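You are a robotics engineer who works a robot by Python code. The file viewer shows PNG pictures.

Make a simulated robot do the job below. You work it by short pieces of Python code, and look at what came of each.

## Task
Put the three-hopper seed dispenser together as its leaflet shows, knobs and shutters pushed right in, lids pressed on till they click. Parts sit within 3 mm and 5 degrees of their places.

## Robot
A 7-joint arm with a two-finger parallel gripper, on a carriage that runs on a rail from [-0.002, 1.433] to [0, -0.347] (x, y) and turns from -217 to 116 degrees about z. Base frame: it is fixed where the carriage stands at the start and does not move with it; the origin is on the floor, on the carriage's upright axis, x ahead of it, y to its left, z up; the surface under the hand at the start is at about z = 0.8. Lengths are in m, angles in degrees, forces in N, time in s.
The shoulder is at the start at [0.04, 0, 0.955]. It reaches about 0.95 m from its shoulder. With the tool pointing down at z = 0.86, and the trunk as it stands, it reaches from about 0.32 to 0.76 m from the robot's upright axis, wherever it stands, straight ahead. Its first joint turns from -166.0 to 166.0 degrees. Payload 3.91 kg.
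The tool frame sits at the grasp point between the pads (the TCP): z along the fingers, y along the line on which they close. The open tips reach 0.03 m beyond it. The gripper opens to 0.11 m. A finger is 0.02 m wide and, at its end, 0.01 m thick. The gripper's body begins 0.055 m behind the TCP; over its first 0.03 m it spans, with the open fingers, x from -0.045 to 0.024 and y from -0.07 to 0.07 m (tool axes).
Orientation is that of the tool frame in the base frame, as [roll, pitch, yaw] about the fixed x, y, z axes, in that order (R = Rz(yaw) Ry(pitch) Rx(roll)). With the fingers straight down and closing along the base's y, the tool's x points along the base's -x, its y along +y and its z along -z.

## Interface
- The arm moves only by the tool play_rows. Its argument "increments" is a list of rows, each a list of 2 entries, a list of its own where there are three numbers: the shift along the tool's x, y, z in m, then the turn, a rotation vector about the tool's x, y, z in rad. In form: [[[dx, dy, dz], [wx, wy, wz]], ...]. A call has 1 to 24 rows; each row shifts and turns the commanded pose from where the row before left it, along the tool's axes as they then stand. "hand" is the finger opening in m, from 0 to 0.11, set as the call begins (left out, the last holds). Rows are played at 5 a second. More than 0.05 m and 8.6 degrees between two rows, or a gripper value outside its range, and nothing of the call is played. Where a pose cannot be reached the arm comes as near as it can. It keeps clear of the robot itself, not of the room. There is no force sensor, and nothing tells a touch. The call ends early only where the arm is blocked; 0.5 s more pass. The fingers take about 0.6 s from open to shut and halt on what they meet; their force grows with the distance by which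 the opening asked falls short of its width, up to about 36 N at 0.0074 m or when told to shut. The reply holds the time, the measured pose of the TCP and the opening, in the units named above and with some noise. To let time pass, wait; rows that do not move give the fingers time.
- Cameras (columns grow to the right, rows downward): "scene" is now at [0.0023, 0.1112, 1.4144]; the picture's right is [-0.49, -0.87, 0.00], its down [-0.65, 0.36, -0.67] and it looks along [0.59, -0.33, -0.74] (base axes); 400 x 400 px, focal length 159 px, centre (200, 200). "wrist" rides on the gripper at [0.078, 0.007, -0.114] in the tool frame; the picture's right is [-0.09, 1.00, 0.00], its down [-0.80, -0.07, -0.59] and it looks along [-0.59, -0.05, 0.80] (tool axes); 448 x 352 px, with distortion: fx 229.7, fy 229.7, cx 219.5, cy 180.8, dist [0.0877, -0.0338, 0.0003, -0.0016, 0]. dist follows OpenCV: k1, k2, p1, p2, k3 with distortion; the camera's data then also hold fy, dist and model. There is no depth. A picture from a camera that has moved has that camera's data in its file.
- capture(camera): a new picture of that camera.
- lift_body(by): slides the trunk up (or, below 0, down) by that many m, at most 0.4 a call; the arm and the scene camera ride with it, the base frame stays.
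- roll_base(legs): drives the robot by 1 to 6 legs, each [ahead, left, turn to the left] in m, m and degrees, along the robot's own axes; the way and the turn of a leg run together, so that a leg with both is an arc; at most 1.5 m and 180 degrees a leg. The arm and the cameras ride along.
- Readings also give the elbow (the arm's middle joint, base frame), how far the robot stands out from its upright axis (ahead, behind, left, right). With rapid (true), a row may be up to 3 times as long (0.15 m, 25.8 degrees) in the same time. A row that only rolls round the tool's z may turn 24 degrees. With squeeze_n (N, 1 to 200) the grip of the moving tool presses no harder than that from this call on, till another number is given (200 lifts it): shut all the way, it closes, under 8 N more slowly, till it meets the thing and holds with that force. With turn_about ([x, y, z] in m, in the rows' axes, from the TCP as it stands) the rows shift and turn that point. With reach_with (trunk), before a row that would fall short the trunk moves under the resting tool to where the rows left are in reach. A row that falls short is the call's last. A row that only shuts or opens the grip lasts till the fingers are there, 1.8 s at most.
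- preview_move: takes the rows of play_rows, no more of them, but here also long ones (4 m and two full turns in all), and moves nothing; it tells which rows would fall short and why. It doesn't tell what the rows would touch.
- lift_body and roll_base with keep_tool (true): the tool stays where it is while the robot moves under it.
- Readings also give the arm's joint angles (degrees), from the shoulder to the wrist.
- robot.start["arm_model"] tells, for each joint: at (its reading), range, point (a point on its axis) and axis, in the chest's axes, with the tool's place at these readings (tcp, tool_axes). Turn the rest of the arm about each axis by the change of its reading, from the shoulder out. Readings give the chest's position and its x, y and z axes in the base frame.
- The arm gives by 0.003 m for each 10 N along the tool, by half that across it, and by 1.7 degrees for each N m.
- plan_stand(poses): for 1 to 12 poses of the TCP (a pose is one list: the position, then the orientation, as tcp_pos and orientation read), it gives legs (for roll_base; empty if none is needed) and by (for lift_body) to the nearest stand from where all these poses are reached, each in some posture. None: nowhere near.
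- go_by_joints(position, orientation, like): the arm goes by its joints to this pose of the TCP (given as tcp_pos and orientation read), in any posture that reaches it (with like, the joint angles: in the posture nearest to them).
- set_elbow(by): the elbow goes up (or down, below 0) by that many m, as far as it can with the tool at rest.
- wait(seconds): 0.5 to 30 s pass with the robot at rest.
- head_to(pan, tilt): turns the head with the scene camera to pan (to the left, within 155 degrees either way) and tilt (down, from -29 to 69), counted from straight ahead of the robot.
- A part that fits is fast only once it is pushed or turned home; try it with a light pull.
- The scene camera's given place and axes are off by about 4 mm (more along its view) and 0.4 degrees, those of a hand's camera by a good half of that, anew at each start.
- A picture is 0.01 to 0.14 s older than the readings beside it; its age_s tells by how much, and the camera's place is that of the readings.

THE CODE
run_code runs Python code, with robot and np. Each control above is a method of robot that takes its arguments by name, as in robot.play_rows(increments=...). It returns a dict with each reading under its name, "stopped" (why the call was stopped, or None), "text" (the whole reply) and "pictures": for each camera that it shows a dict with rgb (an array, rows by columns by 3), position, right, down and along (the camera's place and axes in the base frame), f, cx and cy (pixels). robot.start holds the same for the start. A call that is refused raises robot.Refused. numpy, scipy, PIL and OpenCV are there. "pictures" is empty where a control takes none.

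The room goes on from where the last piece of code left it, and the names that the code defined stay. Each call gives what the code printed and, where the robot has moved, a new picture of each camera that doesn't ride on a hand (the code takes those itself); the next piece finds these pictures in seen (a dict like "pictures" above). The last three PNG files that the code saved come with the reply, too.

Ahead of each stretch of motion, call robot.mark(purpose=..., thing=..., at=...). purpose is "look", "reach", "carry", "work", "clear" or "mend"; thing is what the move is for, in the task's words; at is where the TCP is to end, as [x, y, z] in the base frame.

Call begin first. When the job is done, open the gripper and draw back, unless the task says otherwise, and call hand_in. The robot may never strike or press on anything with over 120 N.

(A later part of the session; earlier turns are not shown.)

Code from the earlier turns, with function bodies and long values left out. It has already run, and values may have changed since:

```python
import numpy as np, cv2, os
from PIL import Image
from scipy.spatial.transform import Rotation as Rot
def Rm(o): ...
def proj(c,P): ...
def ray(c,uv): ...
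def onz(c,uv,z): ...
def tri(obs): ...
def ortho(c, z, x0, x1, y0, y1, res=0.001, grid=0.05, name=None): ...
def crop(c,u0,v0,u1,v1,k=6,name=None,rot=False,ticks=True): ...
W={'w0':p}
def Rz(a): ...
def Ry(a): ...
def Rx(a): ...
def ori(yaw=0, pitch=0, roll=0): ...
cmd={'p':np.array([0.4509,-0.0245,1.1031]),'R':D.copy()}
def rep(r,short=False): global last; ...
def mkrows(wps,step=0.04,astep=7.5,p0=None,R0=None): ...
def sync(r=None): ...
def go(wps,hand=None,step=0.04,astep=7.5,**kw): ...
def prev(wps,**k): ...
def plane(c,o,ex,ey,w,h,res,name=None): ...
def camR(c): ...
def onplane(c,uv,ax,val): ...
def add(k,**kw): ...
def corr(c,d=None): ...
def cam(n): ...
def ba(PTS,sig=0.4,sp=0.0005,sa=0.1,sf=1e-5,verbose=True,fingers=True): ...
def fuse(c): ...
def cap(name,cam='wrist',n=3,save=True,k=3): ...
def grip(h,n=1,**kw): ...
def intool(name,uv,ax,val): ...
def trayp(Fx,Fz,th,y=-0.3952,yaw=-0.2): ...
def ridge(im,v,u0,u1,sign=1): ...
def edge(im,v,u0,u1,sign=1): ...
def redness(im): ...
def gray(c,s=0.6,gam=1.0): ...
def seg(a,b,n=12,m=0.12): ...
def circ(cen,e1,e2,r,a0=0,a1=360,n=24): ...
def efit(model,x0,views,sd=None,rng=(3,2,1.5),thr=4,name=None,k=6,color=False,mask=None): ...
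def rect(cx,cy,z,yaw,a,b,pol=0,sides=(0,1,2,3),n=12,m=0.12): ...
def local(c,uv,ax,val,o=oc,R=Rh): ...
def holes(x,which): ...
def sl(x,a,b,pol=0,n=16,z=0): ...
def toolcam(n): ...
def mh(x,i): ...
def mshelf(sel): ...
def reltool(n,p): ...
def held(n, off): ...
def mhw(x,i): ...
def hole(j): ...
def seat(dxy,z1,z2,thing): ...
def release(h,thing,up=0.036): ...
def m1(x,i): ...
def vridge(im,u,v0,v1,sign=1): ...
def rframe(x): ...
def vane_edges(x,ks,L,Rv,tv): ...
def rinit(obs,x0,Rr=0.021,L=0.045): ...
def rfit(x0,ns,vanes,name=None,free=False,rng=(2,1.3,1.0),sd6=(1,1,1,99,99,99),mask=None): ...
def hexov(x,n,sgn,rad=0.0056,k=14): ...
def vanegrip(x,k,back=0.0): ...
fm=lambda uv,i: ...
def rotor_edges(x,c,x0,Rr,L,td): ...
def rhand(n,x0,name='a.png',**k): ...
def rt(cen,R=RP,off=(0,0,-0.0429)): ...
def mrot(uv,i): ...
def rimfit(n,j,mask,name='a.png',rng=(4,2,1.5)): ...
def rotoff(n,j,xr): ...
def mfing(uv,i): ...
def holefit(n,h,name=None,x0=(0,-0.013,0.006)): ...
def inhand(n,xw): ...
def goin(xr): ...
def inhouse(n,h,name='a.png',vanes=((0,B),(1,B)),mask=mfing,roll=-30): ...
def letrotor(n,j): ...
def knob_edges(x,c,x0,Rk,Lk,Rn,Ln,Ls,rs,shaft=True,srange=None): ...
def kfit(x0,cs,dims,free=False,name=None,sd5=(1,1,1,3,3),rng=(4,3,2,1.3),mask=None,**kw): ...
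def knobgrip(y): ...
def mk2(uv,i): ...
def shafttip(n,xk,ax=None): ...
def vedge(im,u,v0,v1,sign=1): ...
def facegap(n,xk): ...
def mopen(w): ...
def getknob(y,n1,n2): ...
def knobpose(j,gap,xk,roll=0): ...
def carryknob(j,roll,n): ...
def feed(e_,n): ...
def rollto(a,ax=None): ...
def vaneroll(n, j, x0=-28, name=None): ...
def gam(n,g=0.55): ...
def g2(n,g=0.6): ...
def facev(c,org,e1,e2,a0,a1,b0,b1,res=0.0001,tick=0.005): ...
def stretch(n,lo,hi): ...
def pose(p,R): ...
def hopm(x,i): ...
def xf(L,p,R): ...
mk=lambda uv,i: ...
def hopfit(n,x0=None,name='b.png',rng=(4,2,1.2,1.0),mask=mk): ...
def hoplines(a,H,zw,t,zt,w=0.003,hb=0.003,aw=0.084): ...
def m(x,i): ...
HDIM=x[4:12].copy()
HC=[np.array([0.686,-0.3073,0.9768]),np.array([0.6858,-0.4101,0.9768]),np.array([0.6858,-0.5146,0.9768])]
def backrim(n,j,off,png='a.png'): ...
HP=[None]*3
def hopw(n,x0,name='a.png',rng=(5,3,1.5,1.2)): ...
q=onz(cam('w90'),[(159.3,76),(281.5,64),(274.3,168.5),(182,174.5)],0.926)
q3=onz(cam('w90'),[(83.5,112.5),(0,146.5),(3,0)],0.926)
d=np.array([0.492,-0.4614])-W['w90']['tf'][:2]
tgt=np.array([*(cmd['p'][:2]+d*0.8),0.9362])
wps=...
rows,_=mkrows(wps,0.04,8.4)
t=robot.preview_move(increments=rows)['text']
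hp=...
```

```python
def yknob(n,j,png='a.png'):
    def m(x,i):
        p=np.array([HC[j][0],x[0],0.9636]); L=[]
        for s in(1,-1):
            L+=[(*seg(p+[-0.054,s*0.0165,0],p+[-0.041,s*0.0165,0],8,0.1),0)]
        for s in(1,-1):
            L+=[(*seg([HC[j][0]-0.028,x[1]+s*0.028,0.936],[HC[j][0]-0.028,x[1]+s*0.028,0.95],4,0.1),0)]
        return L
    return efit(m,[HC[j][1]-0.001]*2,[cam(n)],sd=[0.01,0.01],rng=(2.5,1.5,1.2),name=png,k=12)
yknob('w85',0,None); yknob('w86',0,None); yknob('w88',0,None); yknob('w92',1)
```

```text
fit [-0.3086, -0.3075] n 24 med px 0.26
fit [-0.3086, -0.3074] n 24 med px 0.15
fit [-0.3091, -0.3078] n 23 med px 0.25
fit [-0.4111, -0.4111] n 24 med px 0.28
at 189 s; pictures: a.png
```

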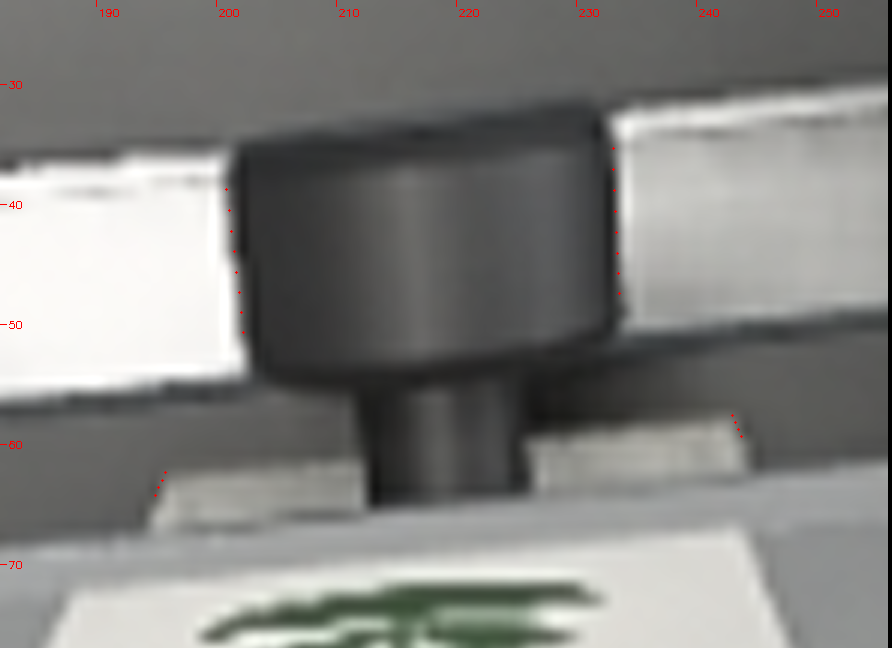

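```python
def seat_hopper(dxy,hp,nm):
    zs=0.9684-hp[2]
    p_=cmd['p']+[dxy[0],dxy[1],0]
    r=go([((p_[0],p_[1],zs+0.014),None,0.006),((p_[0],p_[1],zs+0.003),None,0.003)])
    if r['tcp_pos'][2]>zs+0.0062: print('NOT ENTERED'); return False
    robot.mark(purpose='work',thing='hopper',at=[p_[0],p_[1],zs])
    r=go([((p_[0],p_[1],zs-0.005),None,0.004)])
    cap(nm); h=hopfit(nm,hp,name=None); print('collar at',held(nm,h[:3]),'expected z',zs); return held(nm,h[:3])
HP[1]=seat_hopper((-0.0003,0.0008),hp,'w93')
```

```text
t=190.4 tcp [ 0.6843 -0.4097  1.1107] err mm [ 0.1 -0.3  2.9] err deg [-0.2  0.2  0.1] open 0.0835 stop None
   joints [-3.1, 45.0, -17.2, 60.9, 12.2, 75.9, -12.5] base [-0.0002, -0.3433, -0.2] chest z 1.1251
t=191.3 tcp [ 0.6846 -0.4101  1.1041] err mm [ 0.4 -0.7  4.3] err deg [-0.1 -0.1  0.1] open 0.0833 stop None
   joints [-3.1, 45.0, -17.0, 62.0, 12.3, 74.6, -12.7] base [-0.0002, -0.3433, -0.2] chest z 1.1249
fit [0.0012, -0.0002, -0.1358, -0.0396, -0.0768, -0.1412] n 201 med px 0.14
collar at [ 0.68674626 -0.4100243   0.96922288] expected z 1.1047694613075607
at 191 s; pictures: scene, w93.png
```

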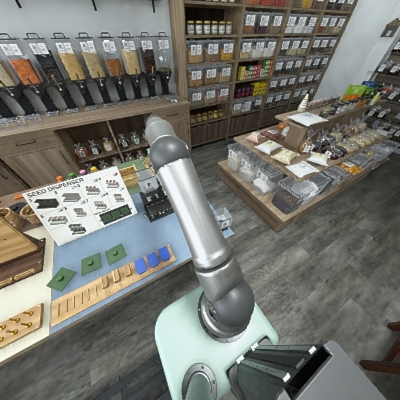

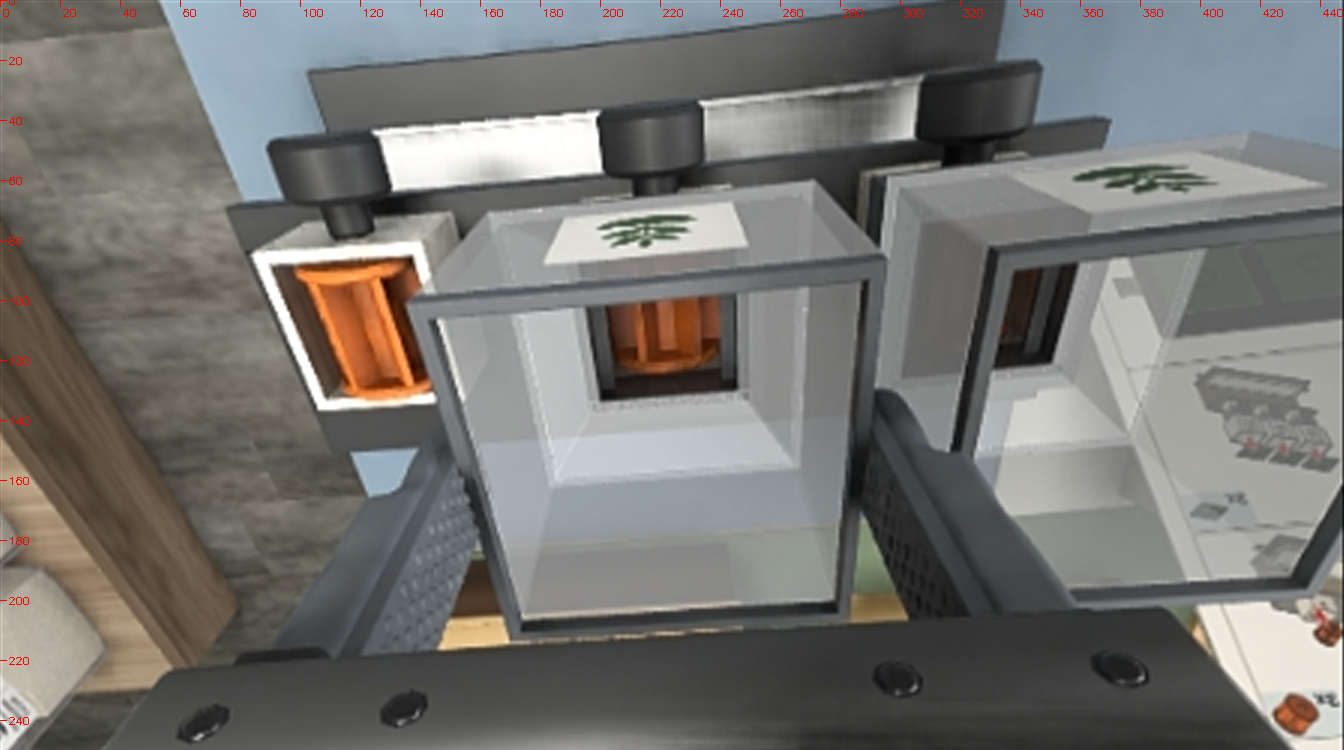

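```python
robot.mark(purpose='clear',thing='hopper',at=[0.685,-0.410,1.137])
p_=cmd['p'].copy()
r=go([((p_[0],p_[1],1.1035),None)],hand=0.091)
r=go([((p_[0],p_[1],1.136),None,0.018)])
cap('w94',save=False)
robot.mark(purpose='reach',thing='hopper',at=[0.3857,-0.5885,0.936])
r=go([((0.59,-0.46,1.128),ori(-2)),((0.43,-0.565,1.035),ori(-5)),((0.3857,-0.5885,0.984),ori(-6))],hand=0.11)
cap('w95')
```

```text
t=192.0 tcp [ 0.6854 -0.4098  1.1031] err mm [ 1.2 -0.4 -0.4] err deg [-0.1 -0.   0.1] open 0.0905 stop None
   joints [-3.1, 44.9, -17.0, 62.2, 12.3, 74.5, -12.7] base [-0.0002, -0.3433, -0.2] chest z 1.1274
t=193.0 tcp [ 0.6842 -0.4097  1.1357] err mm [ 0.  -0.3 -0.3] err deg [-0.1 -0.1  0.1] open 0.0905 stop None
   joints [-2.8, 43.9, -17.0, 58.8, 11.9, 78.9, -12.2] base [-0.0002, -0.3433, -0.2] chest z 1.1275
t=195.7 tcp [ 0.3837 -0.5909  0.9855] err mm [-2.  -2.4  1.5] err deg [-0.3 -0.1  0.2] open 0.1096 stop None
   joints [17.8, 24.2, -20.5, 121.7, 13.8, 36.2, -42.3] base [-0.0002, -0.3433, -0.2] chest z 1.1275
at 196 s; pictures: scene, w95.png
```

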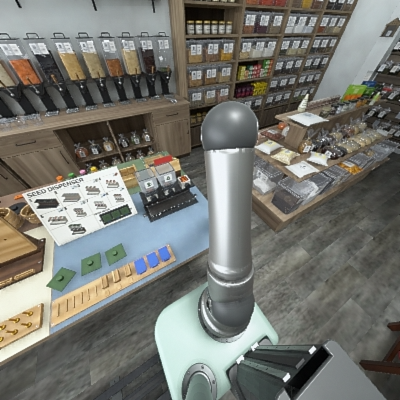

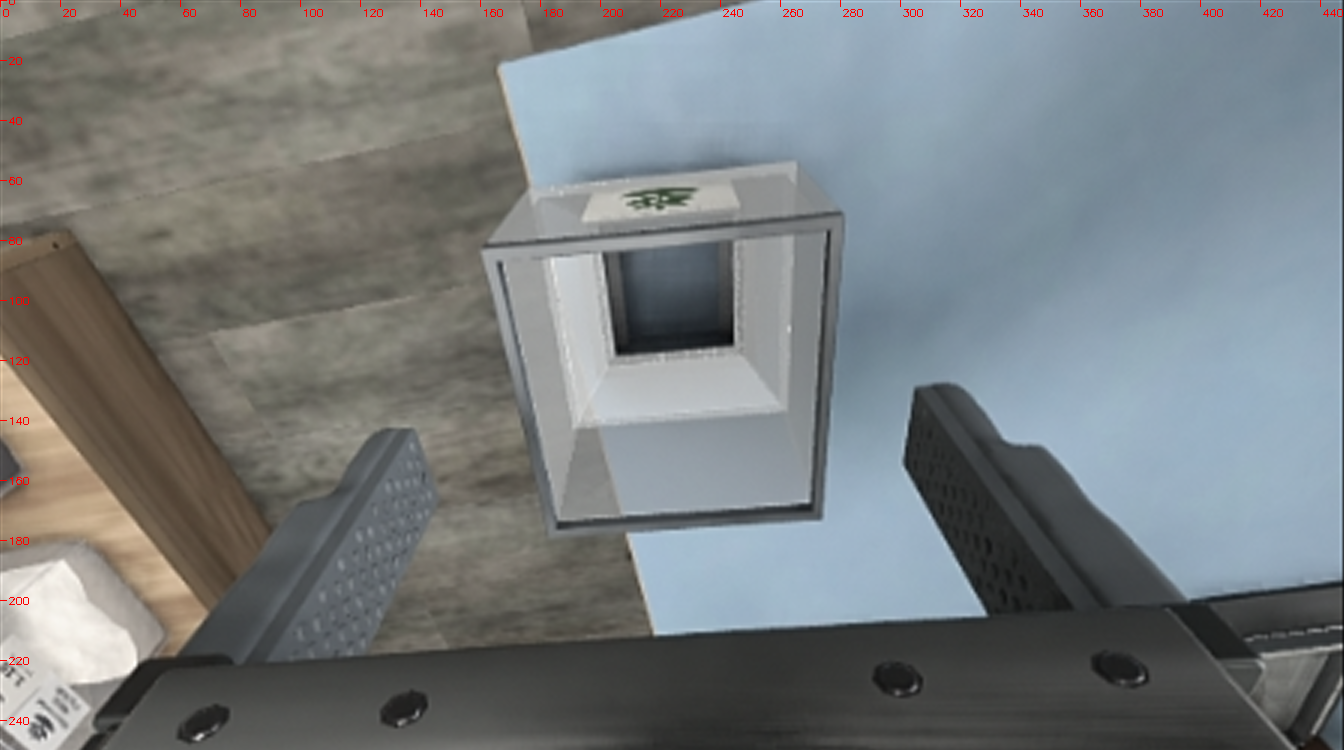

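```python
q=onz(cam('w95'),[(160.5,83),(281.7,71),(274.3,173),(183.5,178.3)],0.926); yw=np.degrees(np.arctan2(*(q[3]-q[0]+q[2]-q[1])[1::-1])); print(q.mean(0),yw)
x3=hopw('w95',[*q.mean(0)[:2],0.801,yw],rng=(2,1.5,1.2))
print(W['w95']['tf'])
def hop6(n,x0,name=None,rng=(3,1.5,1.2,1.0),mask=mk):
    def m(x,i): return xf(hoplines(*HDIM),np.array(x[:3]),Rot.from_rotvec(np.radians(x[3:6])).as_matrix())
    return efit(m,x0,[cam(n)],sd=[1,1,1,9,9,9],rng=rng,color=True,name=name,k=6,mask=mask)
hop6('w89',[*HP[0],0,0,0]); hop6('w94',[*HP[1],0,0,0],name='b.png'); hop6('w94',[*HP[0],0,0,0],name='c.png');
```

```text
[ 0.38818774 -0.58782722  0.926     ] -5.721028143777983
fit [0.3885, -0.5883, 0.8009, -6.1532] n 199 med px 0.18
[ 0.38396763 -0.59006577  0.9850832 ]
fit [0.6868, -0.3081, 0.9693, 0.002, 0.106, 0.1663] n 193 med px 0.13
fit [0.6862, -0.41, 0.9692, -0.1473, -0.1277, -0.062] n 197 med px 0.11
fit [0.6879, -0.3043, 0.9655, 0.9299, 0.0464, -0.079] n 136 med px 0.24
at 196 s; pictures: a.png, b.png, c.png
```

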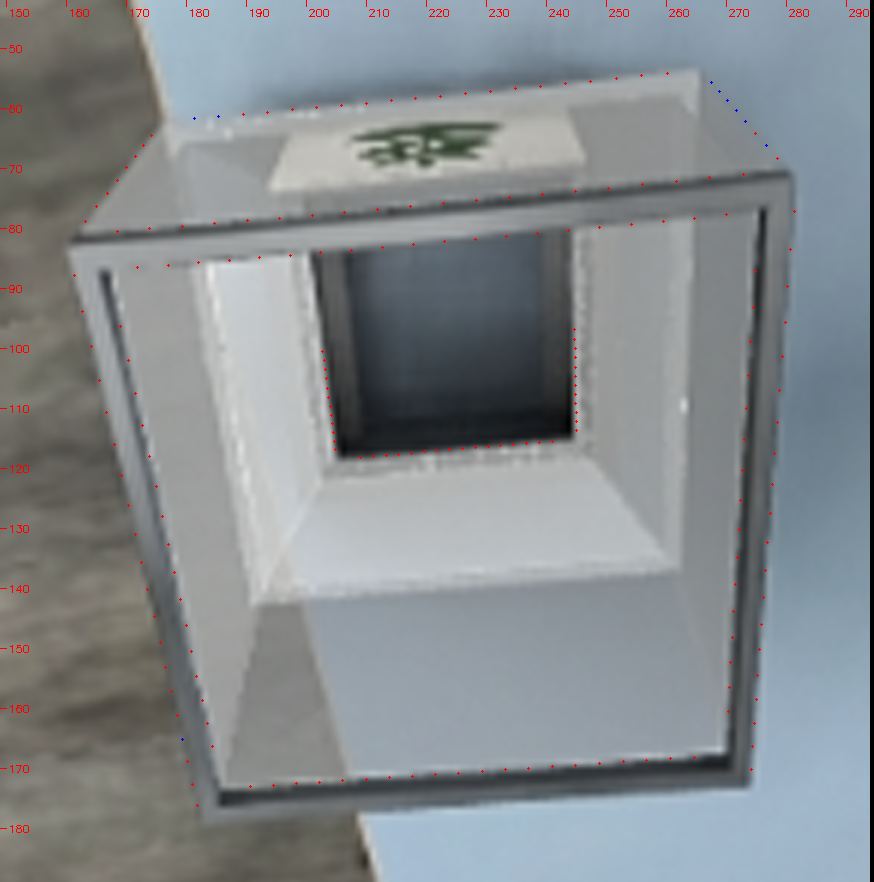

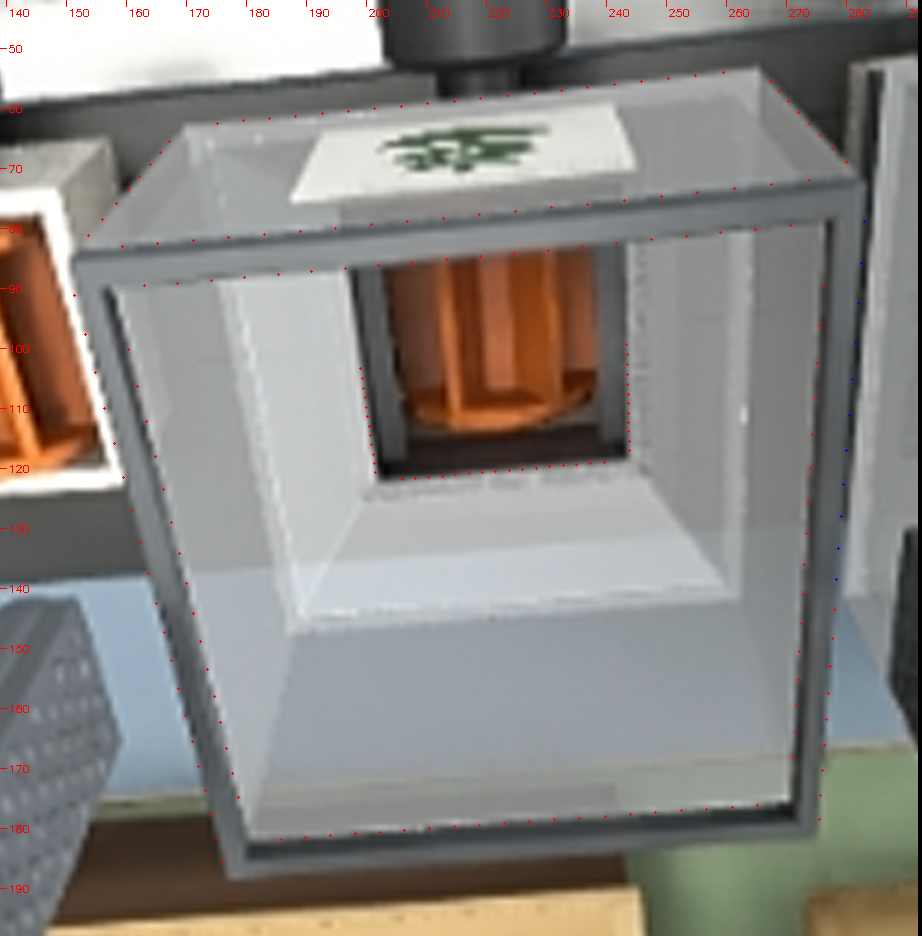

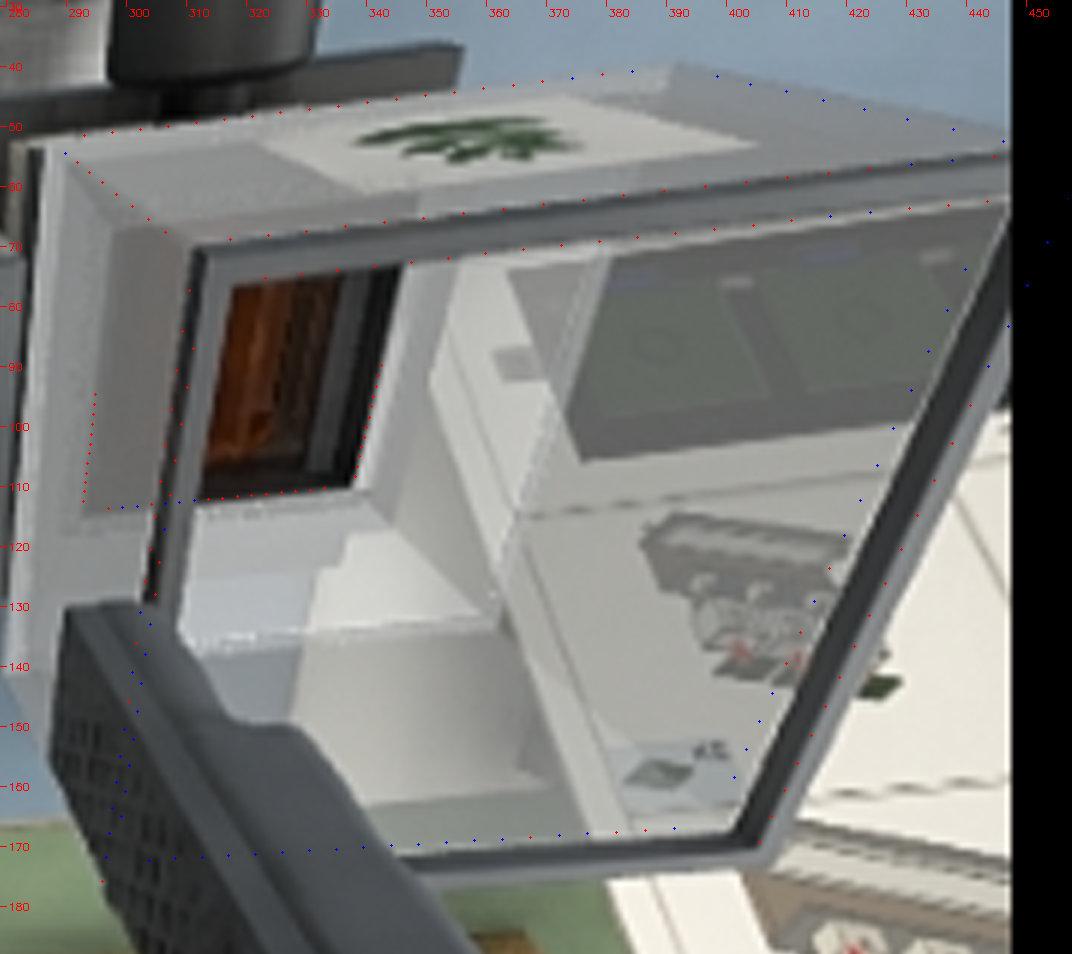

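```python
d=x3[:2]-W['w95']['tf'][:2]
tgt=np.array([*(cmd['p'][:2]+d*0.8),0.935])
r=go([((tgt[0],tgt[1],0.965),ori(-6.2)),(tgt,None)],step=0.025)
r=grip(0.0)
cap('w96',save=False)
hp=hopfit('w96',[0,0,-0.135,0,0,0])
wps=[((tgt[0]+0.003,tgt[1]+0.003,0.975),None,0.03),((0.47,-0.55,1.085),ori(-3)),((0.585,-0.515,1.135),ori(0)),((0.665,-0.5146,1.133),None),((0.6848,-0.5146,1.127),None,0.02)]
rows,_=mkrows(wps,0.04,8.4); t=robot.preview_move(increments=rows)['text']; print(t)
```

```text
t=196.6 tcp [ 0.3898 -0.5883  0.9345] err mm [ 0.5 -1.2 -0.5] err deg [-0.3 -0.1  0.5] open 0.1096 stop None
   joints [19.1, 30.5, -18.5, 122.0, 18.4, 30.0, -45.6] base [-0.0002, -0.3433, -0.2] chest z 1.1251
t=197.6 tcp [ 0.3898 -0.5884  0.9346] err mm [ 0.5 -1.3 -0.4] err deg [-0.2  0.   0.4] open 0.0836 stop None
fit [-0.0004, 0.0003, -0.1345, 0.1595, -0.085, 0.1609] n 204 med px 0.17
every row is in reach
at 198 s; pictures: scene, b.png
```

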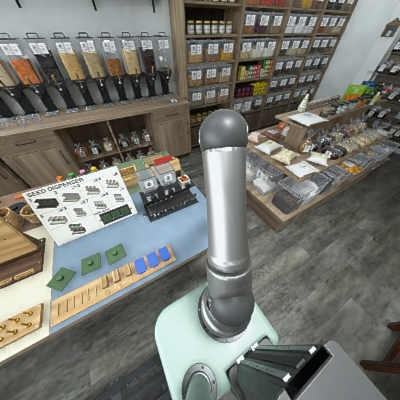

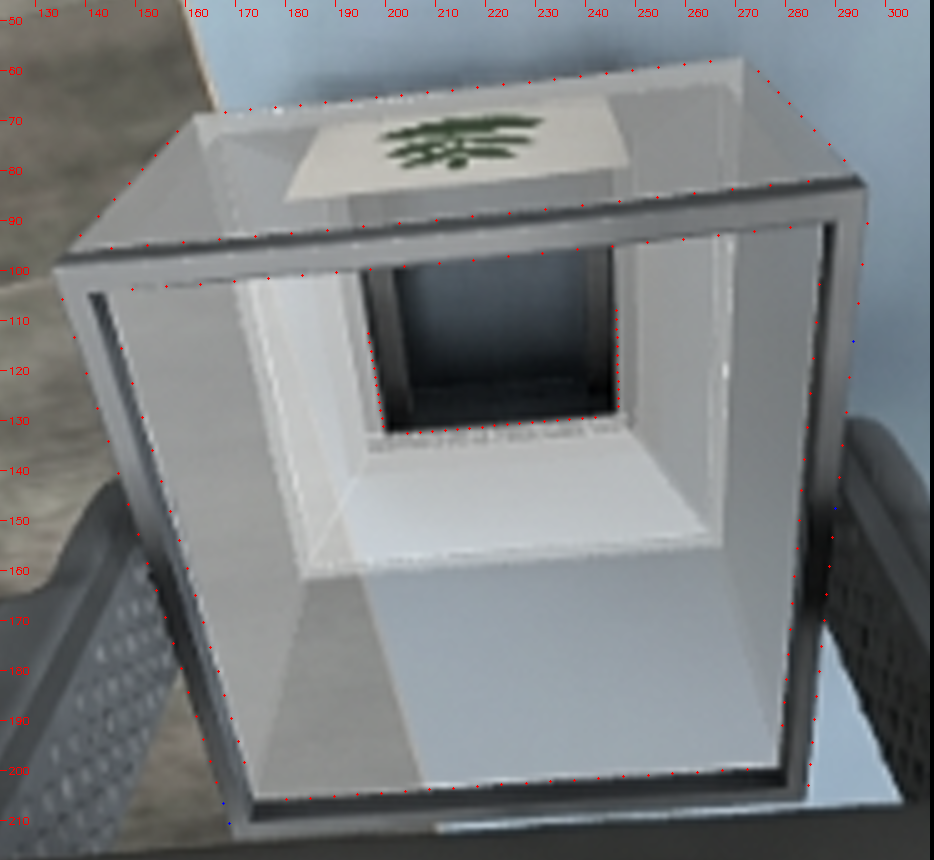

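```python
robot.mark(purpose='carry',thing='hopper',at=[0.686,-0.5146,1.103])
wps[-1]=((0.6858,-0.5142,1.127),None,0.02)
wps[2]=((0.585,-0.515,1.135),ori(-0.4))
r=go(wps,astep=8.4)
cap('w97')
hp=hopfit('w97',hp,name=None)
bx=backrim('w97',2,np.zeros(3),png='b.png'); yk=yknob('w97',2)
print('collar at',held('w97',hp[:3]),'housing',HC[2][0]+bx[0],yk)
print('for comparison w92',backrim('w92',1,np.zeros(3),png=None)+HC[1][0],'w85',backrim('w85',0,np.zeros(3),png=None)+HC[0][0])
```

```text
t=201.1 tcp [ 0.687  -0.5139  1.1283] err mm [1.2 0.3 1.3] err deg [-0.1  0.3 -0.1] open 0.0836 stop None
   joints [7.5, 48.8, -16.4, 50.8, 12.2, 82.1, -20.0] base [-0.0002, -0.3433, -0.2] chest z 1.1251
fit [-0.0004, 0.0003, -0.1345, 0.2046, -0.0678, 0.165] n 202 med px 0.11
fit [0.001] n 22 med px 0.1
fit [-0.5147, -0.5158] n 24 med px 0.28
collar at [ 0.68586202 -0.5139404   0.99406191] housing 0.6867899360104454 [-0.51468653 -0.51575953]
fit [0.0011] n 22 med px 0.07
fit [0.0008] n 22 med px 0.1
for comparison w92 [0.68687176] w85 [0.68680891]
at 201 s; pictures: scene, w97.png, b.png, a.png
```

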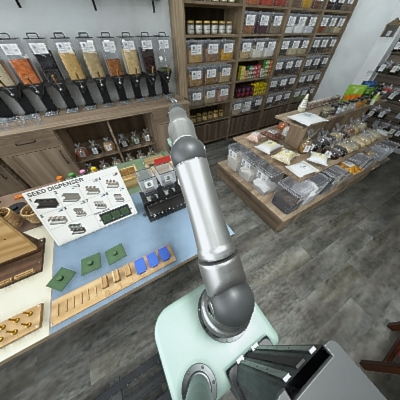

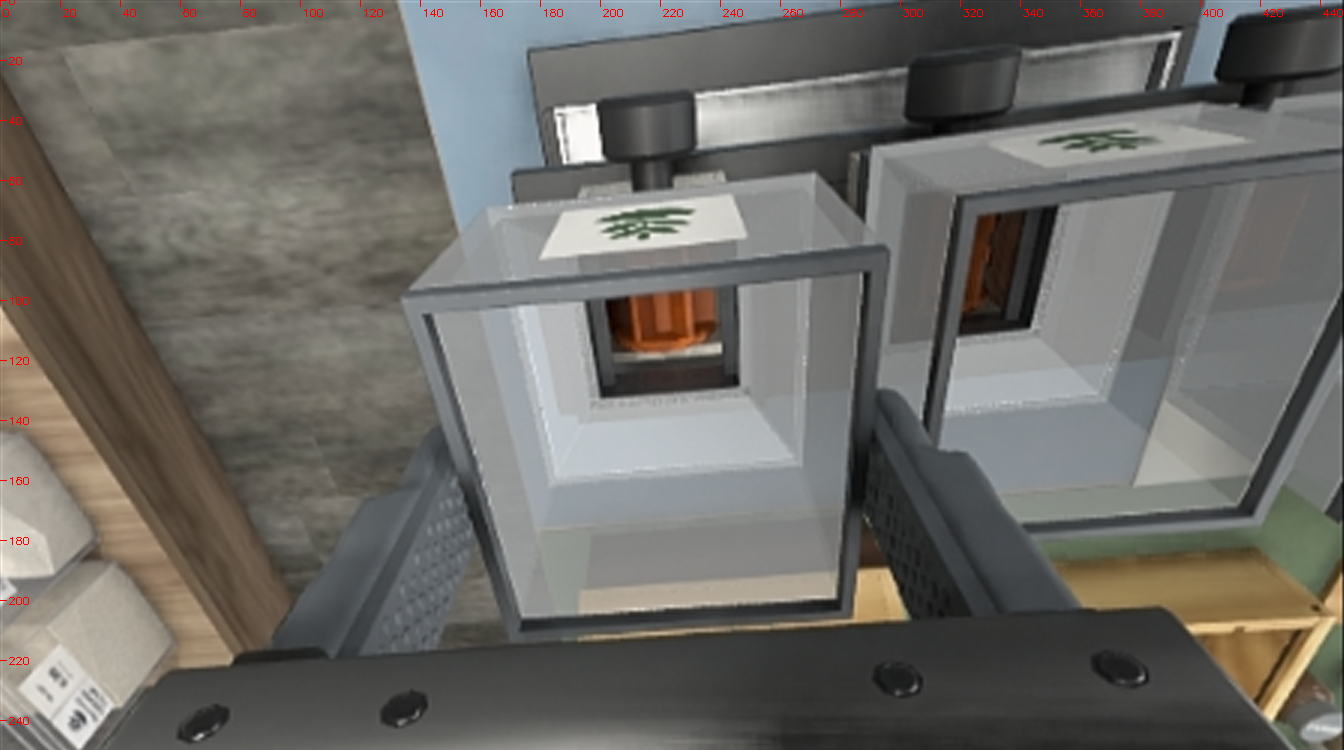

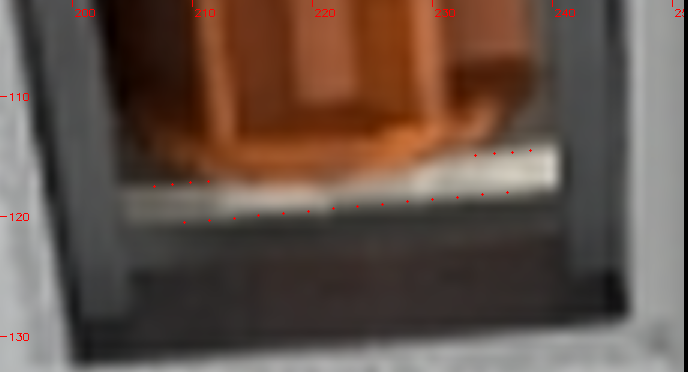

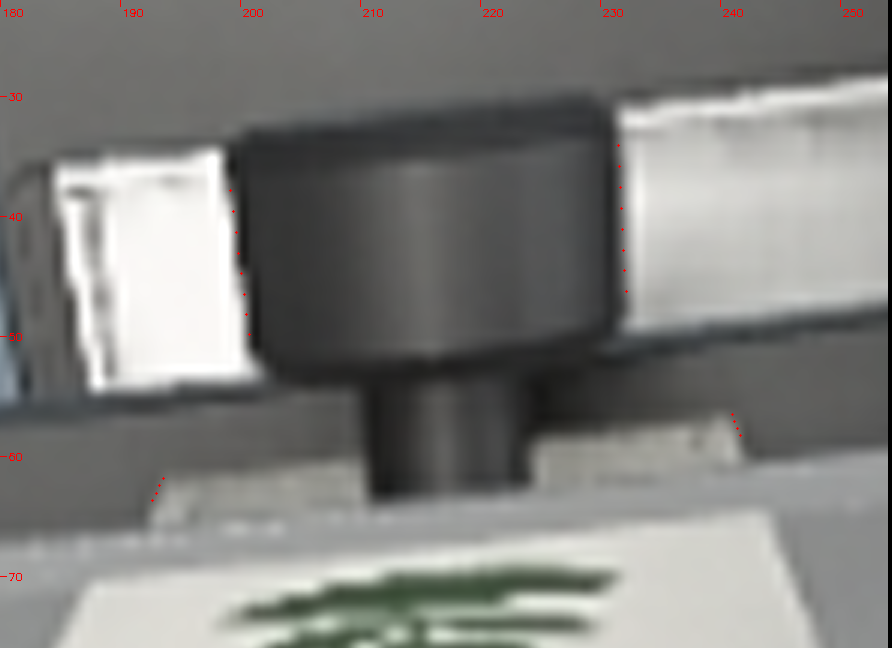

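```python
HP[2]=seat_hopper((0.0007,-0.0017),hp,'w98')
```

```text
t=202.6 tcp [ 0.6878 -0.5153  1.106 ] err mm [1.3 0.6 0.1] err deg [-0.1  0.3 -0.1] open 0.0836 stop None
   joints [6.5, 49.7, -18.3, 53.4, 14.0, 79.0, -21.2] base [-0.0002, -0.3433, -0.2] chest z 1.1263
t=203.2 tcp [ 0.6868 -0.5154  1.1038] err mm [0.3 0.5 5.9] err deg [-0.3  0.1 -0.1] open 0.0836 stop None
   joints [6.4, 49.7, -18.3, 53.9, 13.9, 78.3, -21.2] base [-0.0002, -0.3432, -0.2] chest z 1.1274
fit [-0.0005, 0.0003, -0.1344, 0.197, -0.0466, 0.1238] n 196 med px 0.11
collar at [ 0.68693262 -0.51567109  0.96908636] expected z 1.1028781194425787
at 203 s; pictures: scene, w98.png
```

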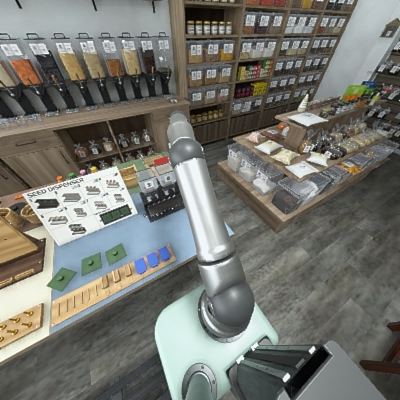

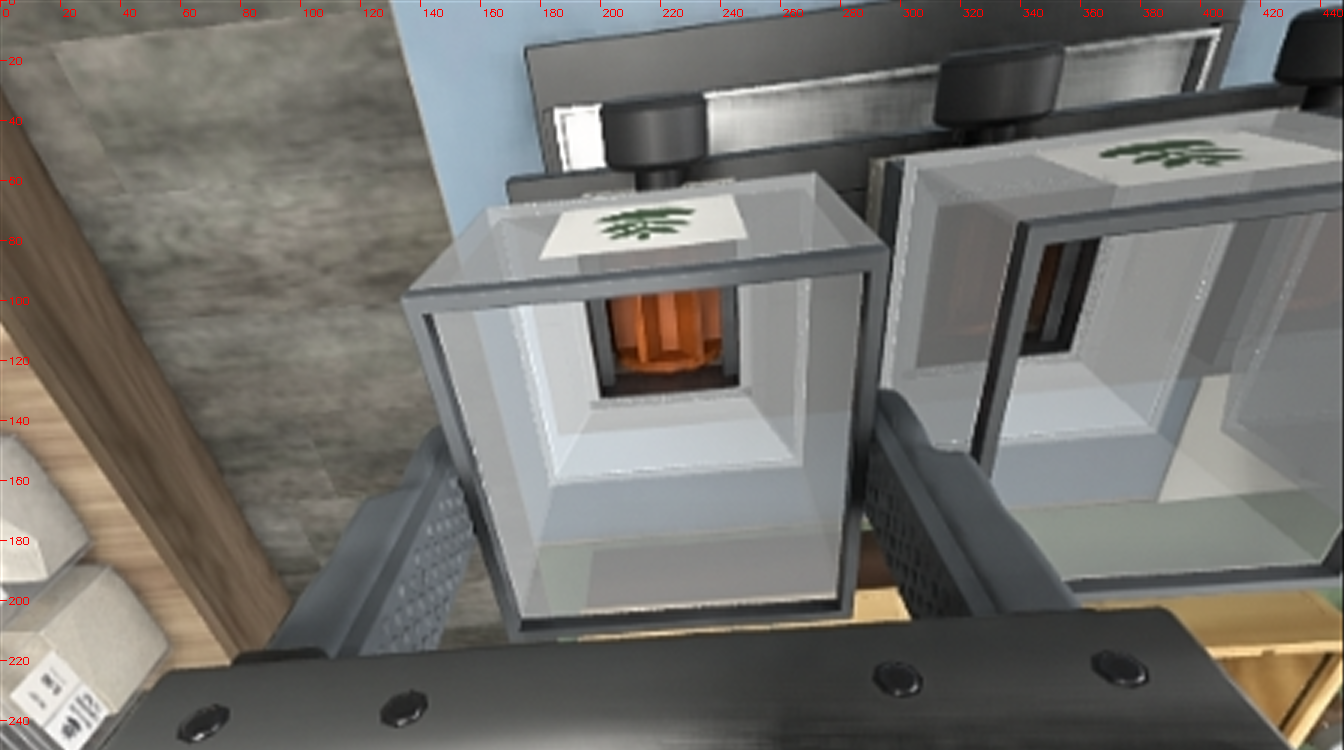

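```python
robot.mark(purpose='clear',thing='hopper',at=[0.687,-0.5155,1.137])
p_=cmd['p'].copy()
r=go([((p_[0],p_[1],1.1035),None)],hand=0.091)
r=go([((p_[0],p_[1],1.136),None,0.018)])
cap('w99',save=False)
hop6('w99',[*HP[2],0,0,0])
for nm,p in [('s1',(0.385,-0.133,0.82)),('s2',(0.385,-0.194,0.82)),('s3',(0.385,-0.256,0.82))]:
    L=[]
    for n in sorted(W,key=lambda s:int(''.join(ch for ch in s if ch.isdigit()))):
        try: c=cam(n)
        except Exception as e: continue
        uv=proj(c,p)[0]
        if (-10<uv[0]<458 and -10<uv[1]<215): L.append((n,uv.round().tolist(),c['position'].round(2).tolist()))
    print(nm,L)
```

```text
t=204.0 tcp [ 0.6872 -0.5155  1.1029] err mm [ 0.7  0.4 -0.6] err deg [-0.3  0.1 -0.1] open 0.0907 stop None
   joints [6.3, 49.2, -18.3, 54.7, 13.9, 77.9, -21.2] base [-0.0002, -0.3433, -0.2] chest z 1.1265
t=204.9 tcp [ 0.6883 -0.5159  1.1372] err mm [1.8 0.  1.2] err deg [-0.3  0.1 -0.1] open 0.0907 stop None
   joints [6.9, 49.0, -18.2, 49.7, 13.5, 83.0, -20.6] base [-0.0002, -0.3433, -0.2] chest z 1.1266
fit [0.6872, -0.5161, 0.9701, -0.186, -0.0958, -0.3694] n 202 med px 0.13
s1 [('w0', [139.0, 24.0], [0.37, -0.02, 1.22]), ('w3', [125.0, 118.0], [0.57, 0.04, 1.21]), ('w16', [428.0, 196.0], [0.53, -0.4, 1.04]), ('w26', [-9.0, 90.0], [0.59, -0.07, 1.04]), ('w29', [14.0, 109.0], [0.31, 0.1, 1.07]), ('w30', [77.0, 101.0], [0.3, 0.18, 0.98]), ('w31', [70.0, 108.0], [0.3, 0.17, 0.97]), ('w55', [53.0, 174.0], [0.27, 0.04, 1.01]), ('w56', [29.0, 202.0], [0.27, 0.04, 0.97]), ('w65', [108.0, 174.0], [0.27, -0.01, 1.0]), ('w66', [89.0, 197.0], [0.27, -0.01, 0.97]), ('w76', [159.0, 165.0], [0.27, -0.06, 1.01]), ('w77', [150.0, 193.0], [0.27, -0.06, 0.97])]
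s2 [('w0', [96.0, 27.0], [0.37, -0.02, 1.22]), ('w3', [137.0, 147.0], [0.57, 0.04, 1.21]), ('w16', [431.0, 155.0], [0.53, -0.4, 1.04]), ('w26', [26.0, 150.0], [0.59, -0.07, 1.04]), ('w30', [49.0, 96.0], [0.3, 0.18, 0.98]), ('w31', [41.0, 103.0], [0.3, 0.17, 0.97]), ('w65', [44.0, 178.0], [0.27, -0.01, 1.0]), ('w66', [15.0, 202.0], [0.27, -0.01, 0.97]), ('w76', [96.0, 170.0], [0.27, -0.06, 1.01]), ('w77', [77.0, 198.0], [0.27, -0.06, 0.97])]
s3 [('w0', [53.0, 31.0], [0.37, -0.02, 1.22]), ('w3', [146.0, 172.0], [0.57, 0.04, 1.21]), ('w4', [90.0, 31.0], [0.57, -0.21, 1.21]), ('w16', [436.0, 101.0], [0.53, -0.4, 1.04]), ('w26', [52.0, 195.0], [0.59, -0.07, 1.04]), ('w30', [26.0, 92.0], [0.3, 0.18, 0.98]), ('w31', [17.0, 98.0], [0.3, 0.17, 0.97]), ('w76', [31.0, 174.0], [0.27, -0.06, 1.01]), ('w77', [1.0, 203.0], [0.27, -0.06, 0.97]), ('w82', [125.0, -1.0], [0.47, -0.26, 1.1]), ('w83', [109.0, 1.0], [0.47, -0.26, 1.05]), ('w84', [109.0, -2.0], [0.47, -0.27, 1.05])]
at 205 s; pictures: scene
```

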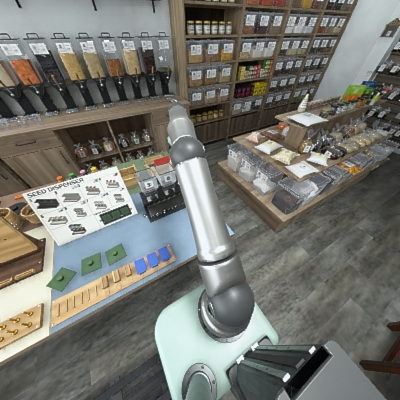

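```python
crop(g2('w76',0.8),0,110,200,230,7,'a.png')
crop(g2('w30',0.8),0,55,120,140,11,'b.png')
ims=[crop(g2('w26',0.8),0,40,120,230,5),crop(g2('w4',0.8),40,0,140,65,7),crop(g2('w3',0.8),85,90,175,185,6)]
h=max(o.shape[0] for o in ims); Image.fromarray(np.concatenate([np.pad(o,((0,h-o.shape[0]),(0,4),(0,0))) for o in ims],1)).save('c.png')
```

```text
at 205 s; pictures: a.png, b.png, c.png
```

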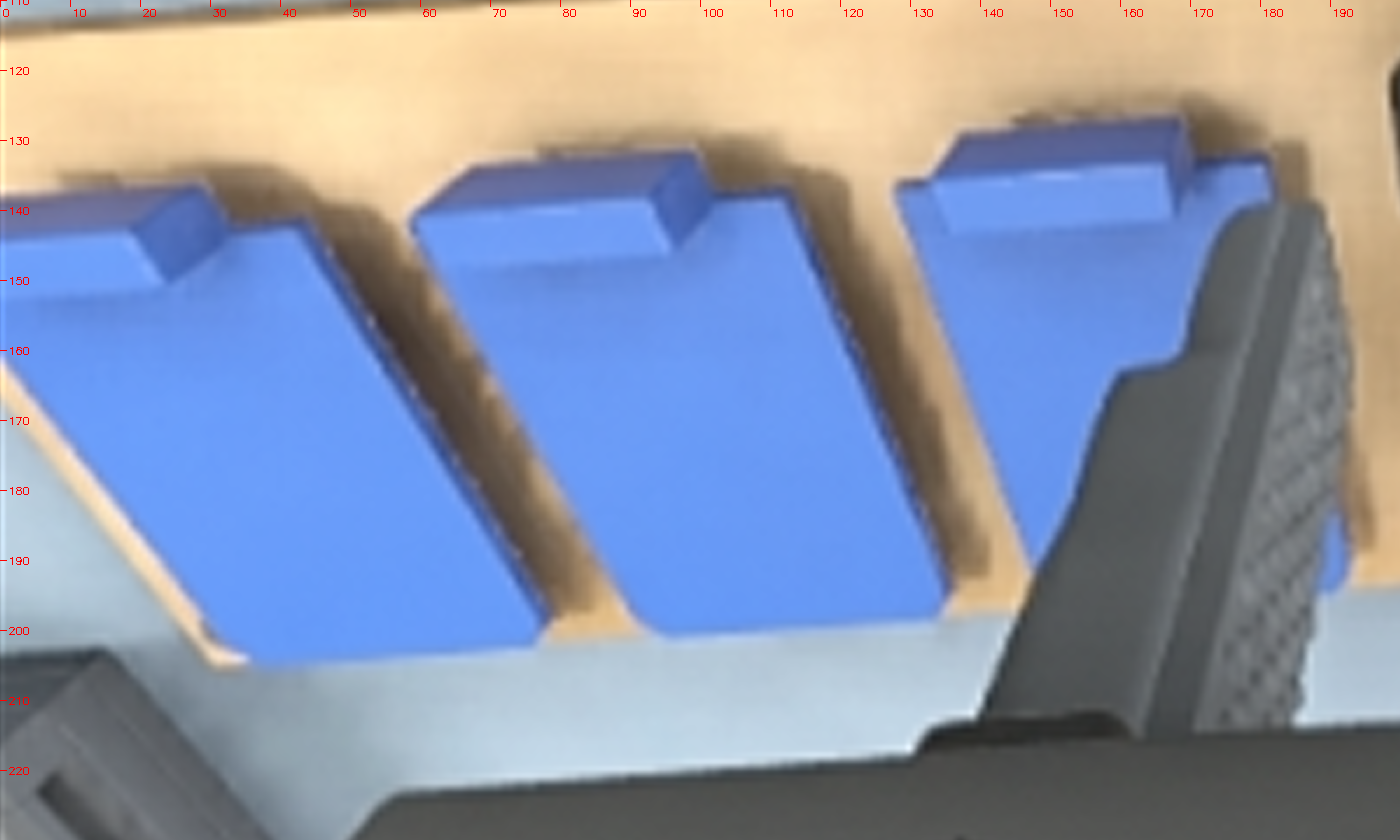

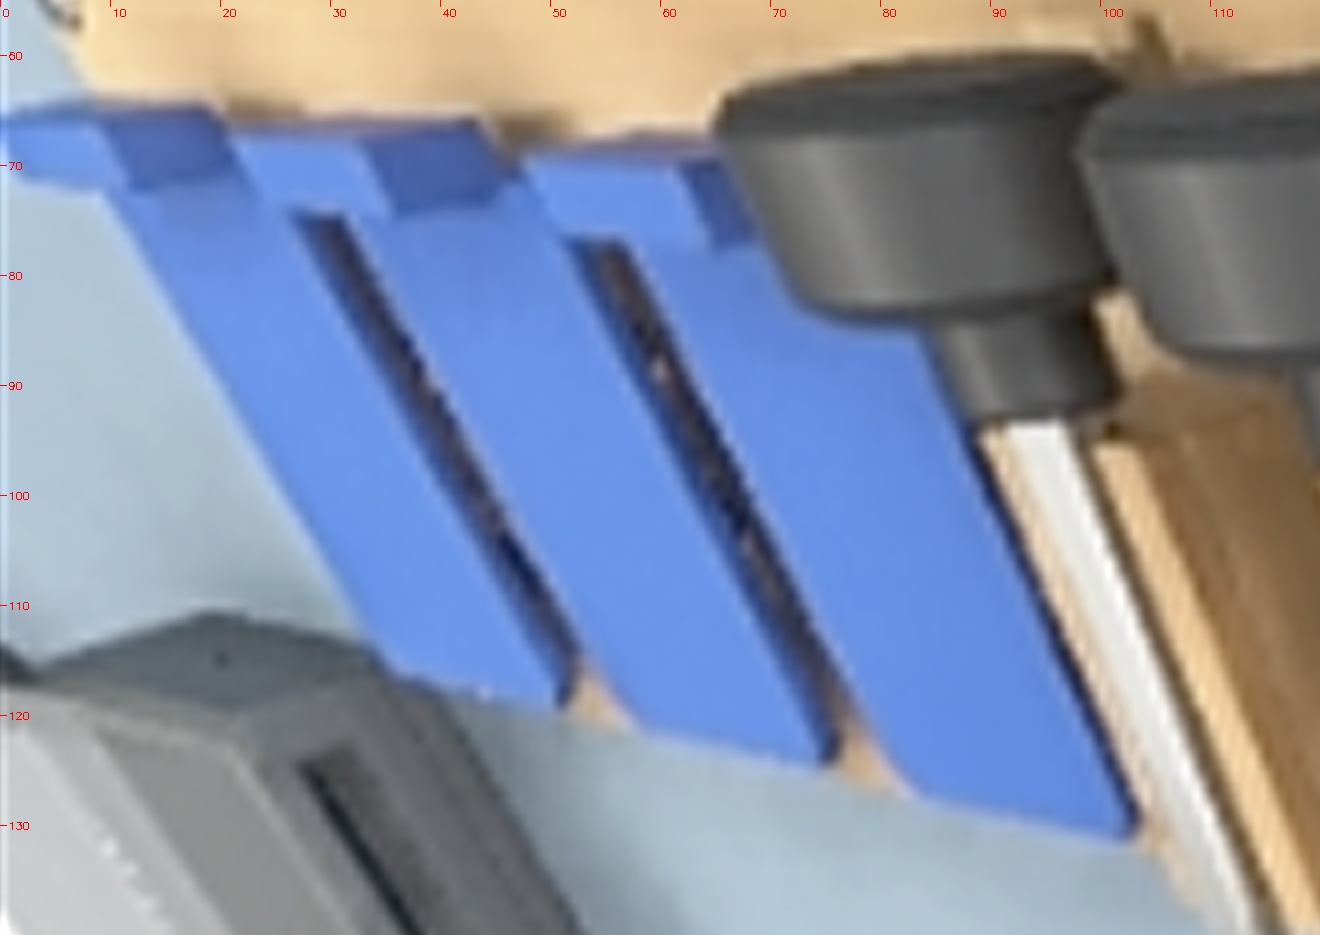

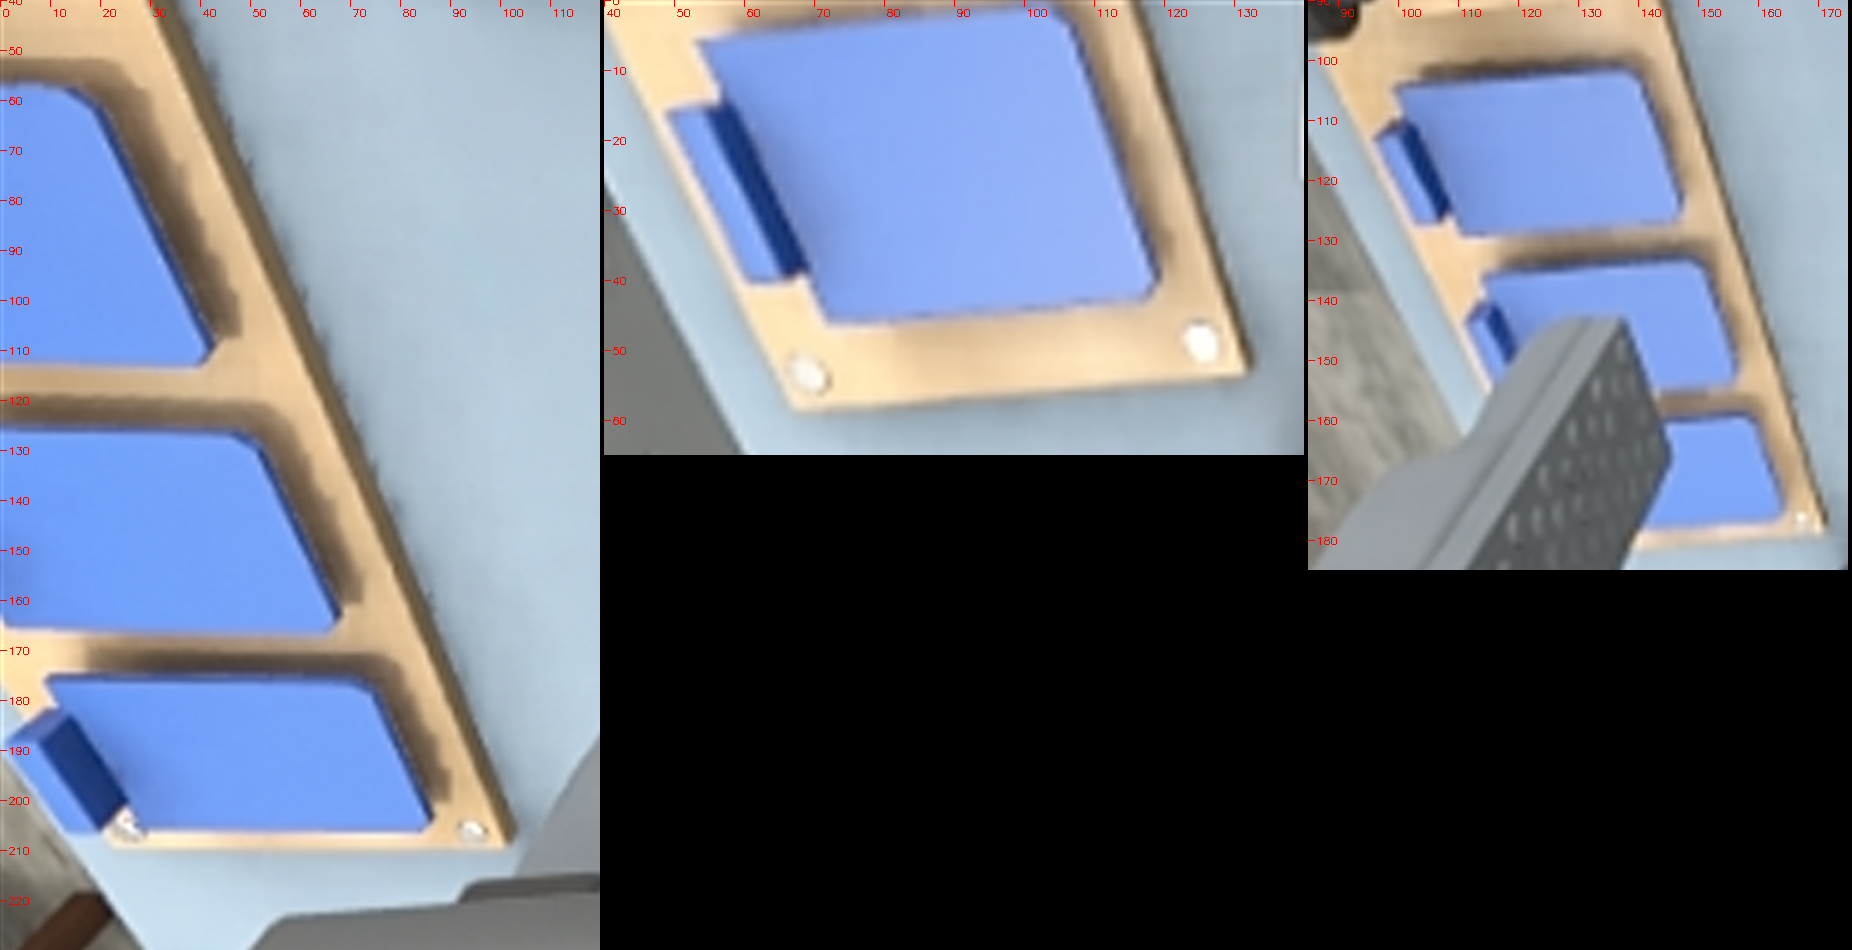

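```python
T=lambda *o: (lambda r:(r[0].round(4).tolist(),np.round(r[1],1).tolist()))(tri([(cam(n),uv) for n,uv in o]))
print('s3 plate front-left',T(('w76',(43,142.5)),('w4',(53,5.8)),('w26',(8.7,175.7))))
print('s3 tab top front-left',T(('w76',(19,143)),('w4',(48.8,16)),('w26',(1.5,188.3)),('w30',(8.7,66.7))))
print('s3 tab top back-left',T(('w76',(23.3,150.7)),('w4',(54.5,15.5)),('w26',(8,188)),('w30',(11.5,72.3))))
print('s3 tab bottom front-left',T(('w76',(28,136.3)),('w30',(18.5,64.5))))
print('s3 end left',T(('w76',(76.5,202)),('w26',(73.7,178.3)),('w30',(50.5,119.3))))
print('s3 end right',T(('w76',(36,205)),('w26',(86.5,204)),('w4',(119.3,39))))
print('s2 tab top front-left',T(('w76',(92.7,138)),('w30',(32.3,67.7))),'front-right',T(('w76',(58.5,140.5)),('w30',(20,67.7))))
print('s2 tab bottom front-left',T(('w76',(99.5,131.5)),('w30',(43,65.8))))
print('s2 end left',T(('w76',(134,198.3)),('w26',(51.5,129.5)),('w30',(75,124.5))))
print('s1 tab top front-left',T(('w76',(166,133.3)),('w30',(61.3,69)),('w3',(96.3,112.7))),'front-right',T(('w76',(133,135.3)),('w30',(47.5,68.7)),('w3',(103,127.7))))
print('board corner',T(('w76',(31,205.5)),('w26',(100,209.5)),('w4',(131,53.5))))
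```

```text
s3 plate front-left ([0.3526, -0.2255, 0.8219], [0.9, 0.4, 0.6])
s3 tab top front-left ([0.3472, -0.2352, 0.8314], [0.3, 1.1, 1.0, 1.8])
s3 tab top back-left ([0.3542, -0.2353, 0.8315], [1.0, 0.7, 0.5, 1.3])
s3 tab bottom front-left ([0.3482, -0.2387, 0.8165], [0.2, 0.1])
s3 end left ([0.4218, -0.2284, 0.8212], [0.7, 0.9, 1.1])
s3 end right ([0.4222, -0.2684, 0.8224], [2.1, 0.3, 1.1])
s2 tab top front-left ([0.3476, -0.1763, 0.8296], [0.5, 0.4]) front-right ([0.348, -0.2041, 0.8305], [0.1, 0.1])
s2 tab bottom front-left ([0.3478, -0.1759, 0.8173], [0.3, 0.2])
s2 end left ([0.4222, -0.1687, 0.8204], [1.0, 1.1, 1.2])
s1 tab top front-left ([0.3468, -0.1151, 0.8305], [1.3, 0.9, 0.4]) front-right ([0.3467, -0.1422, 0.8311], [0.8, 1.2, 0.7])
board corner ([0.4296, -0.2871, 0.8129], [0.5, 0.2, 0.4])
at 205 s; pictures: none, as the robot has not moved
```

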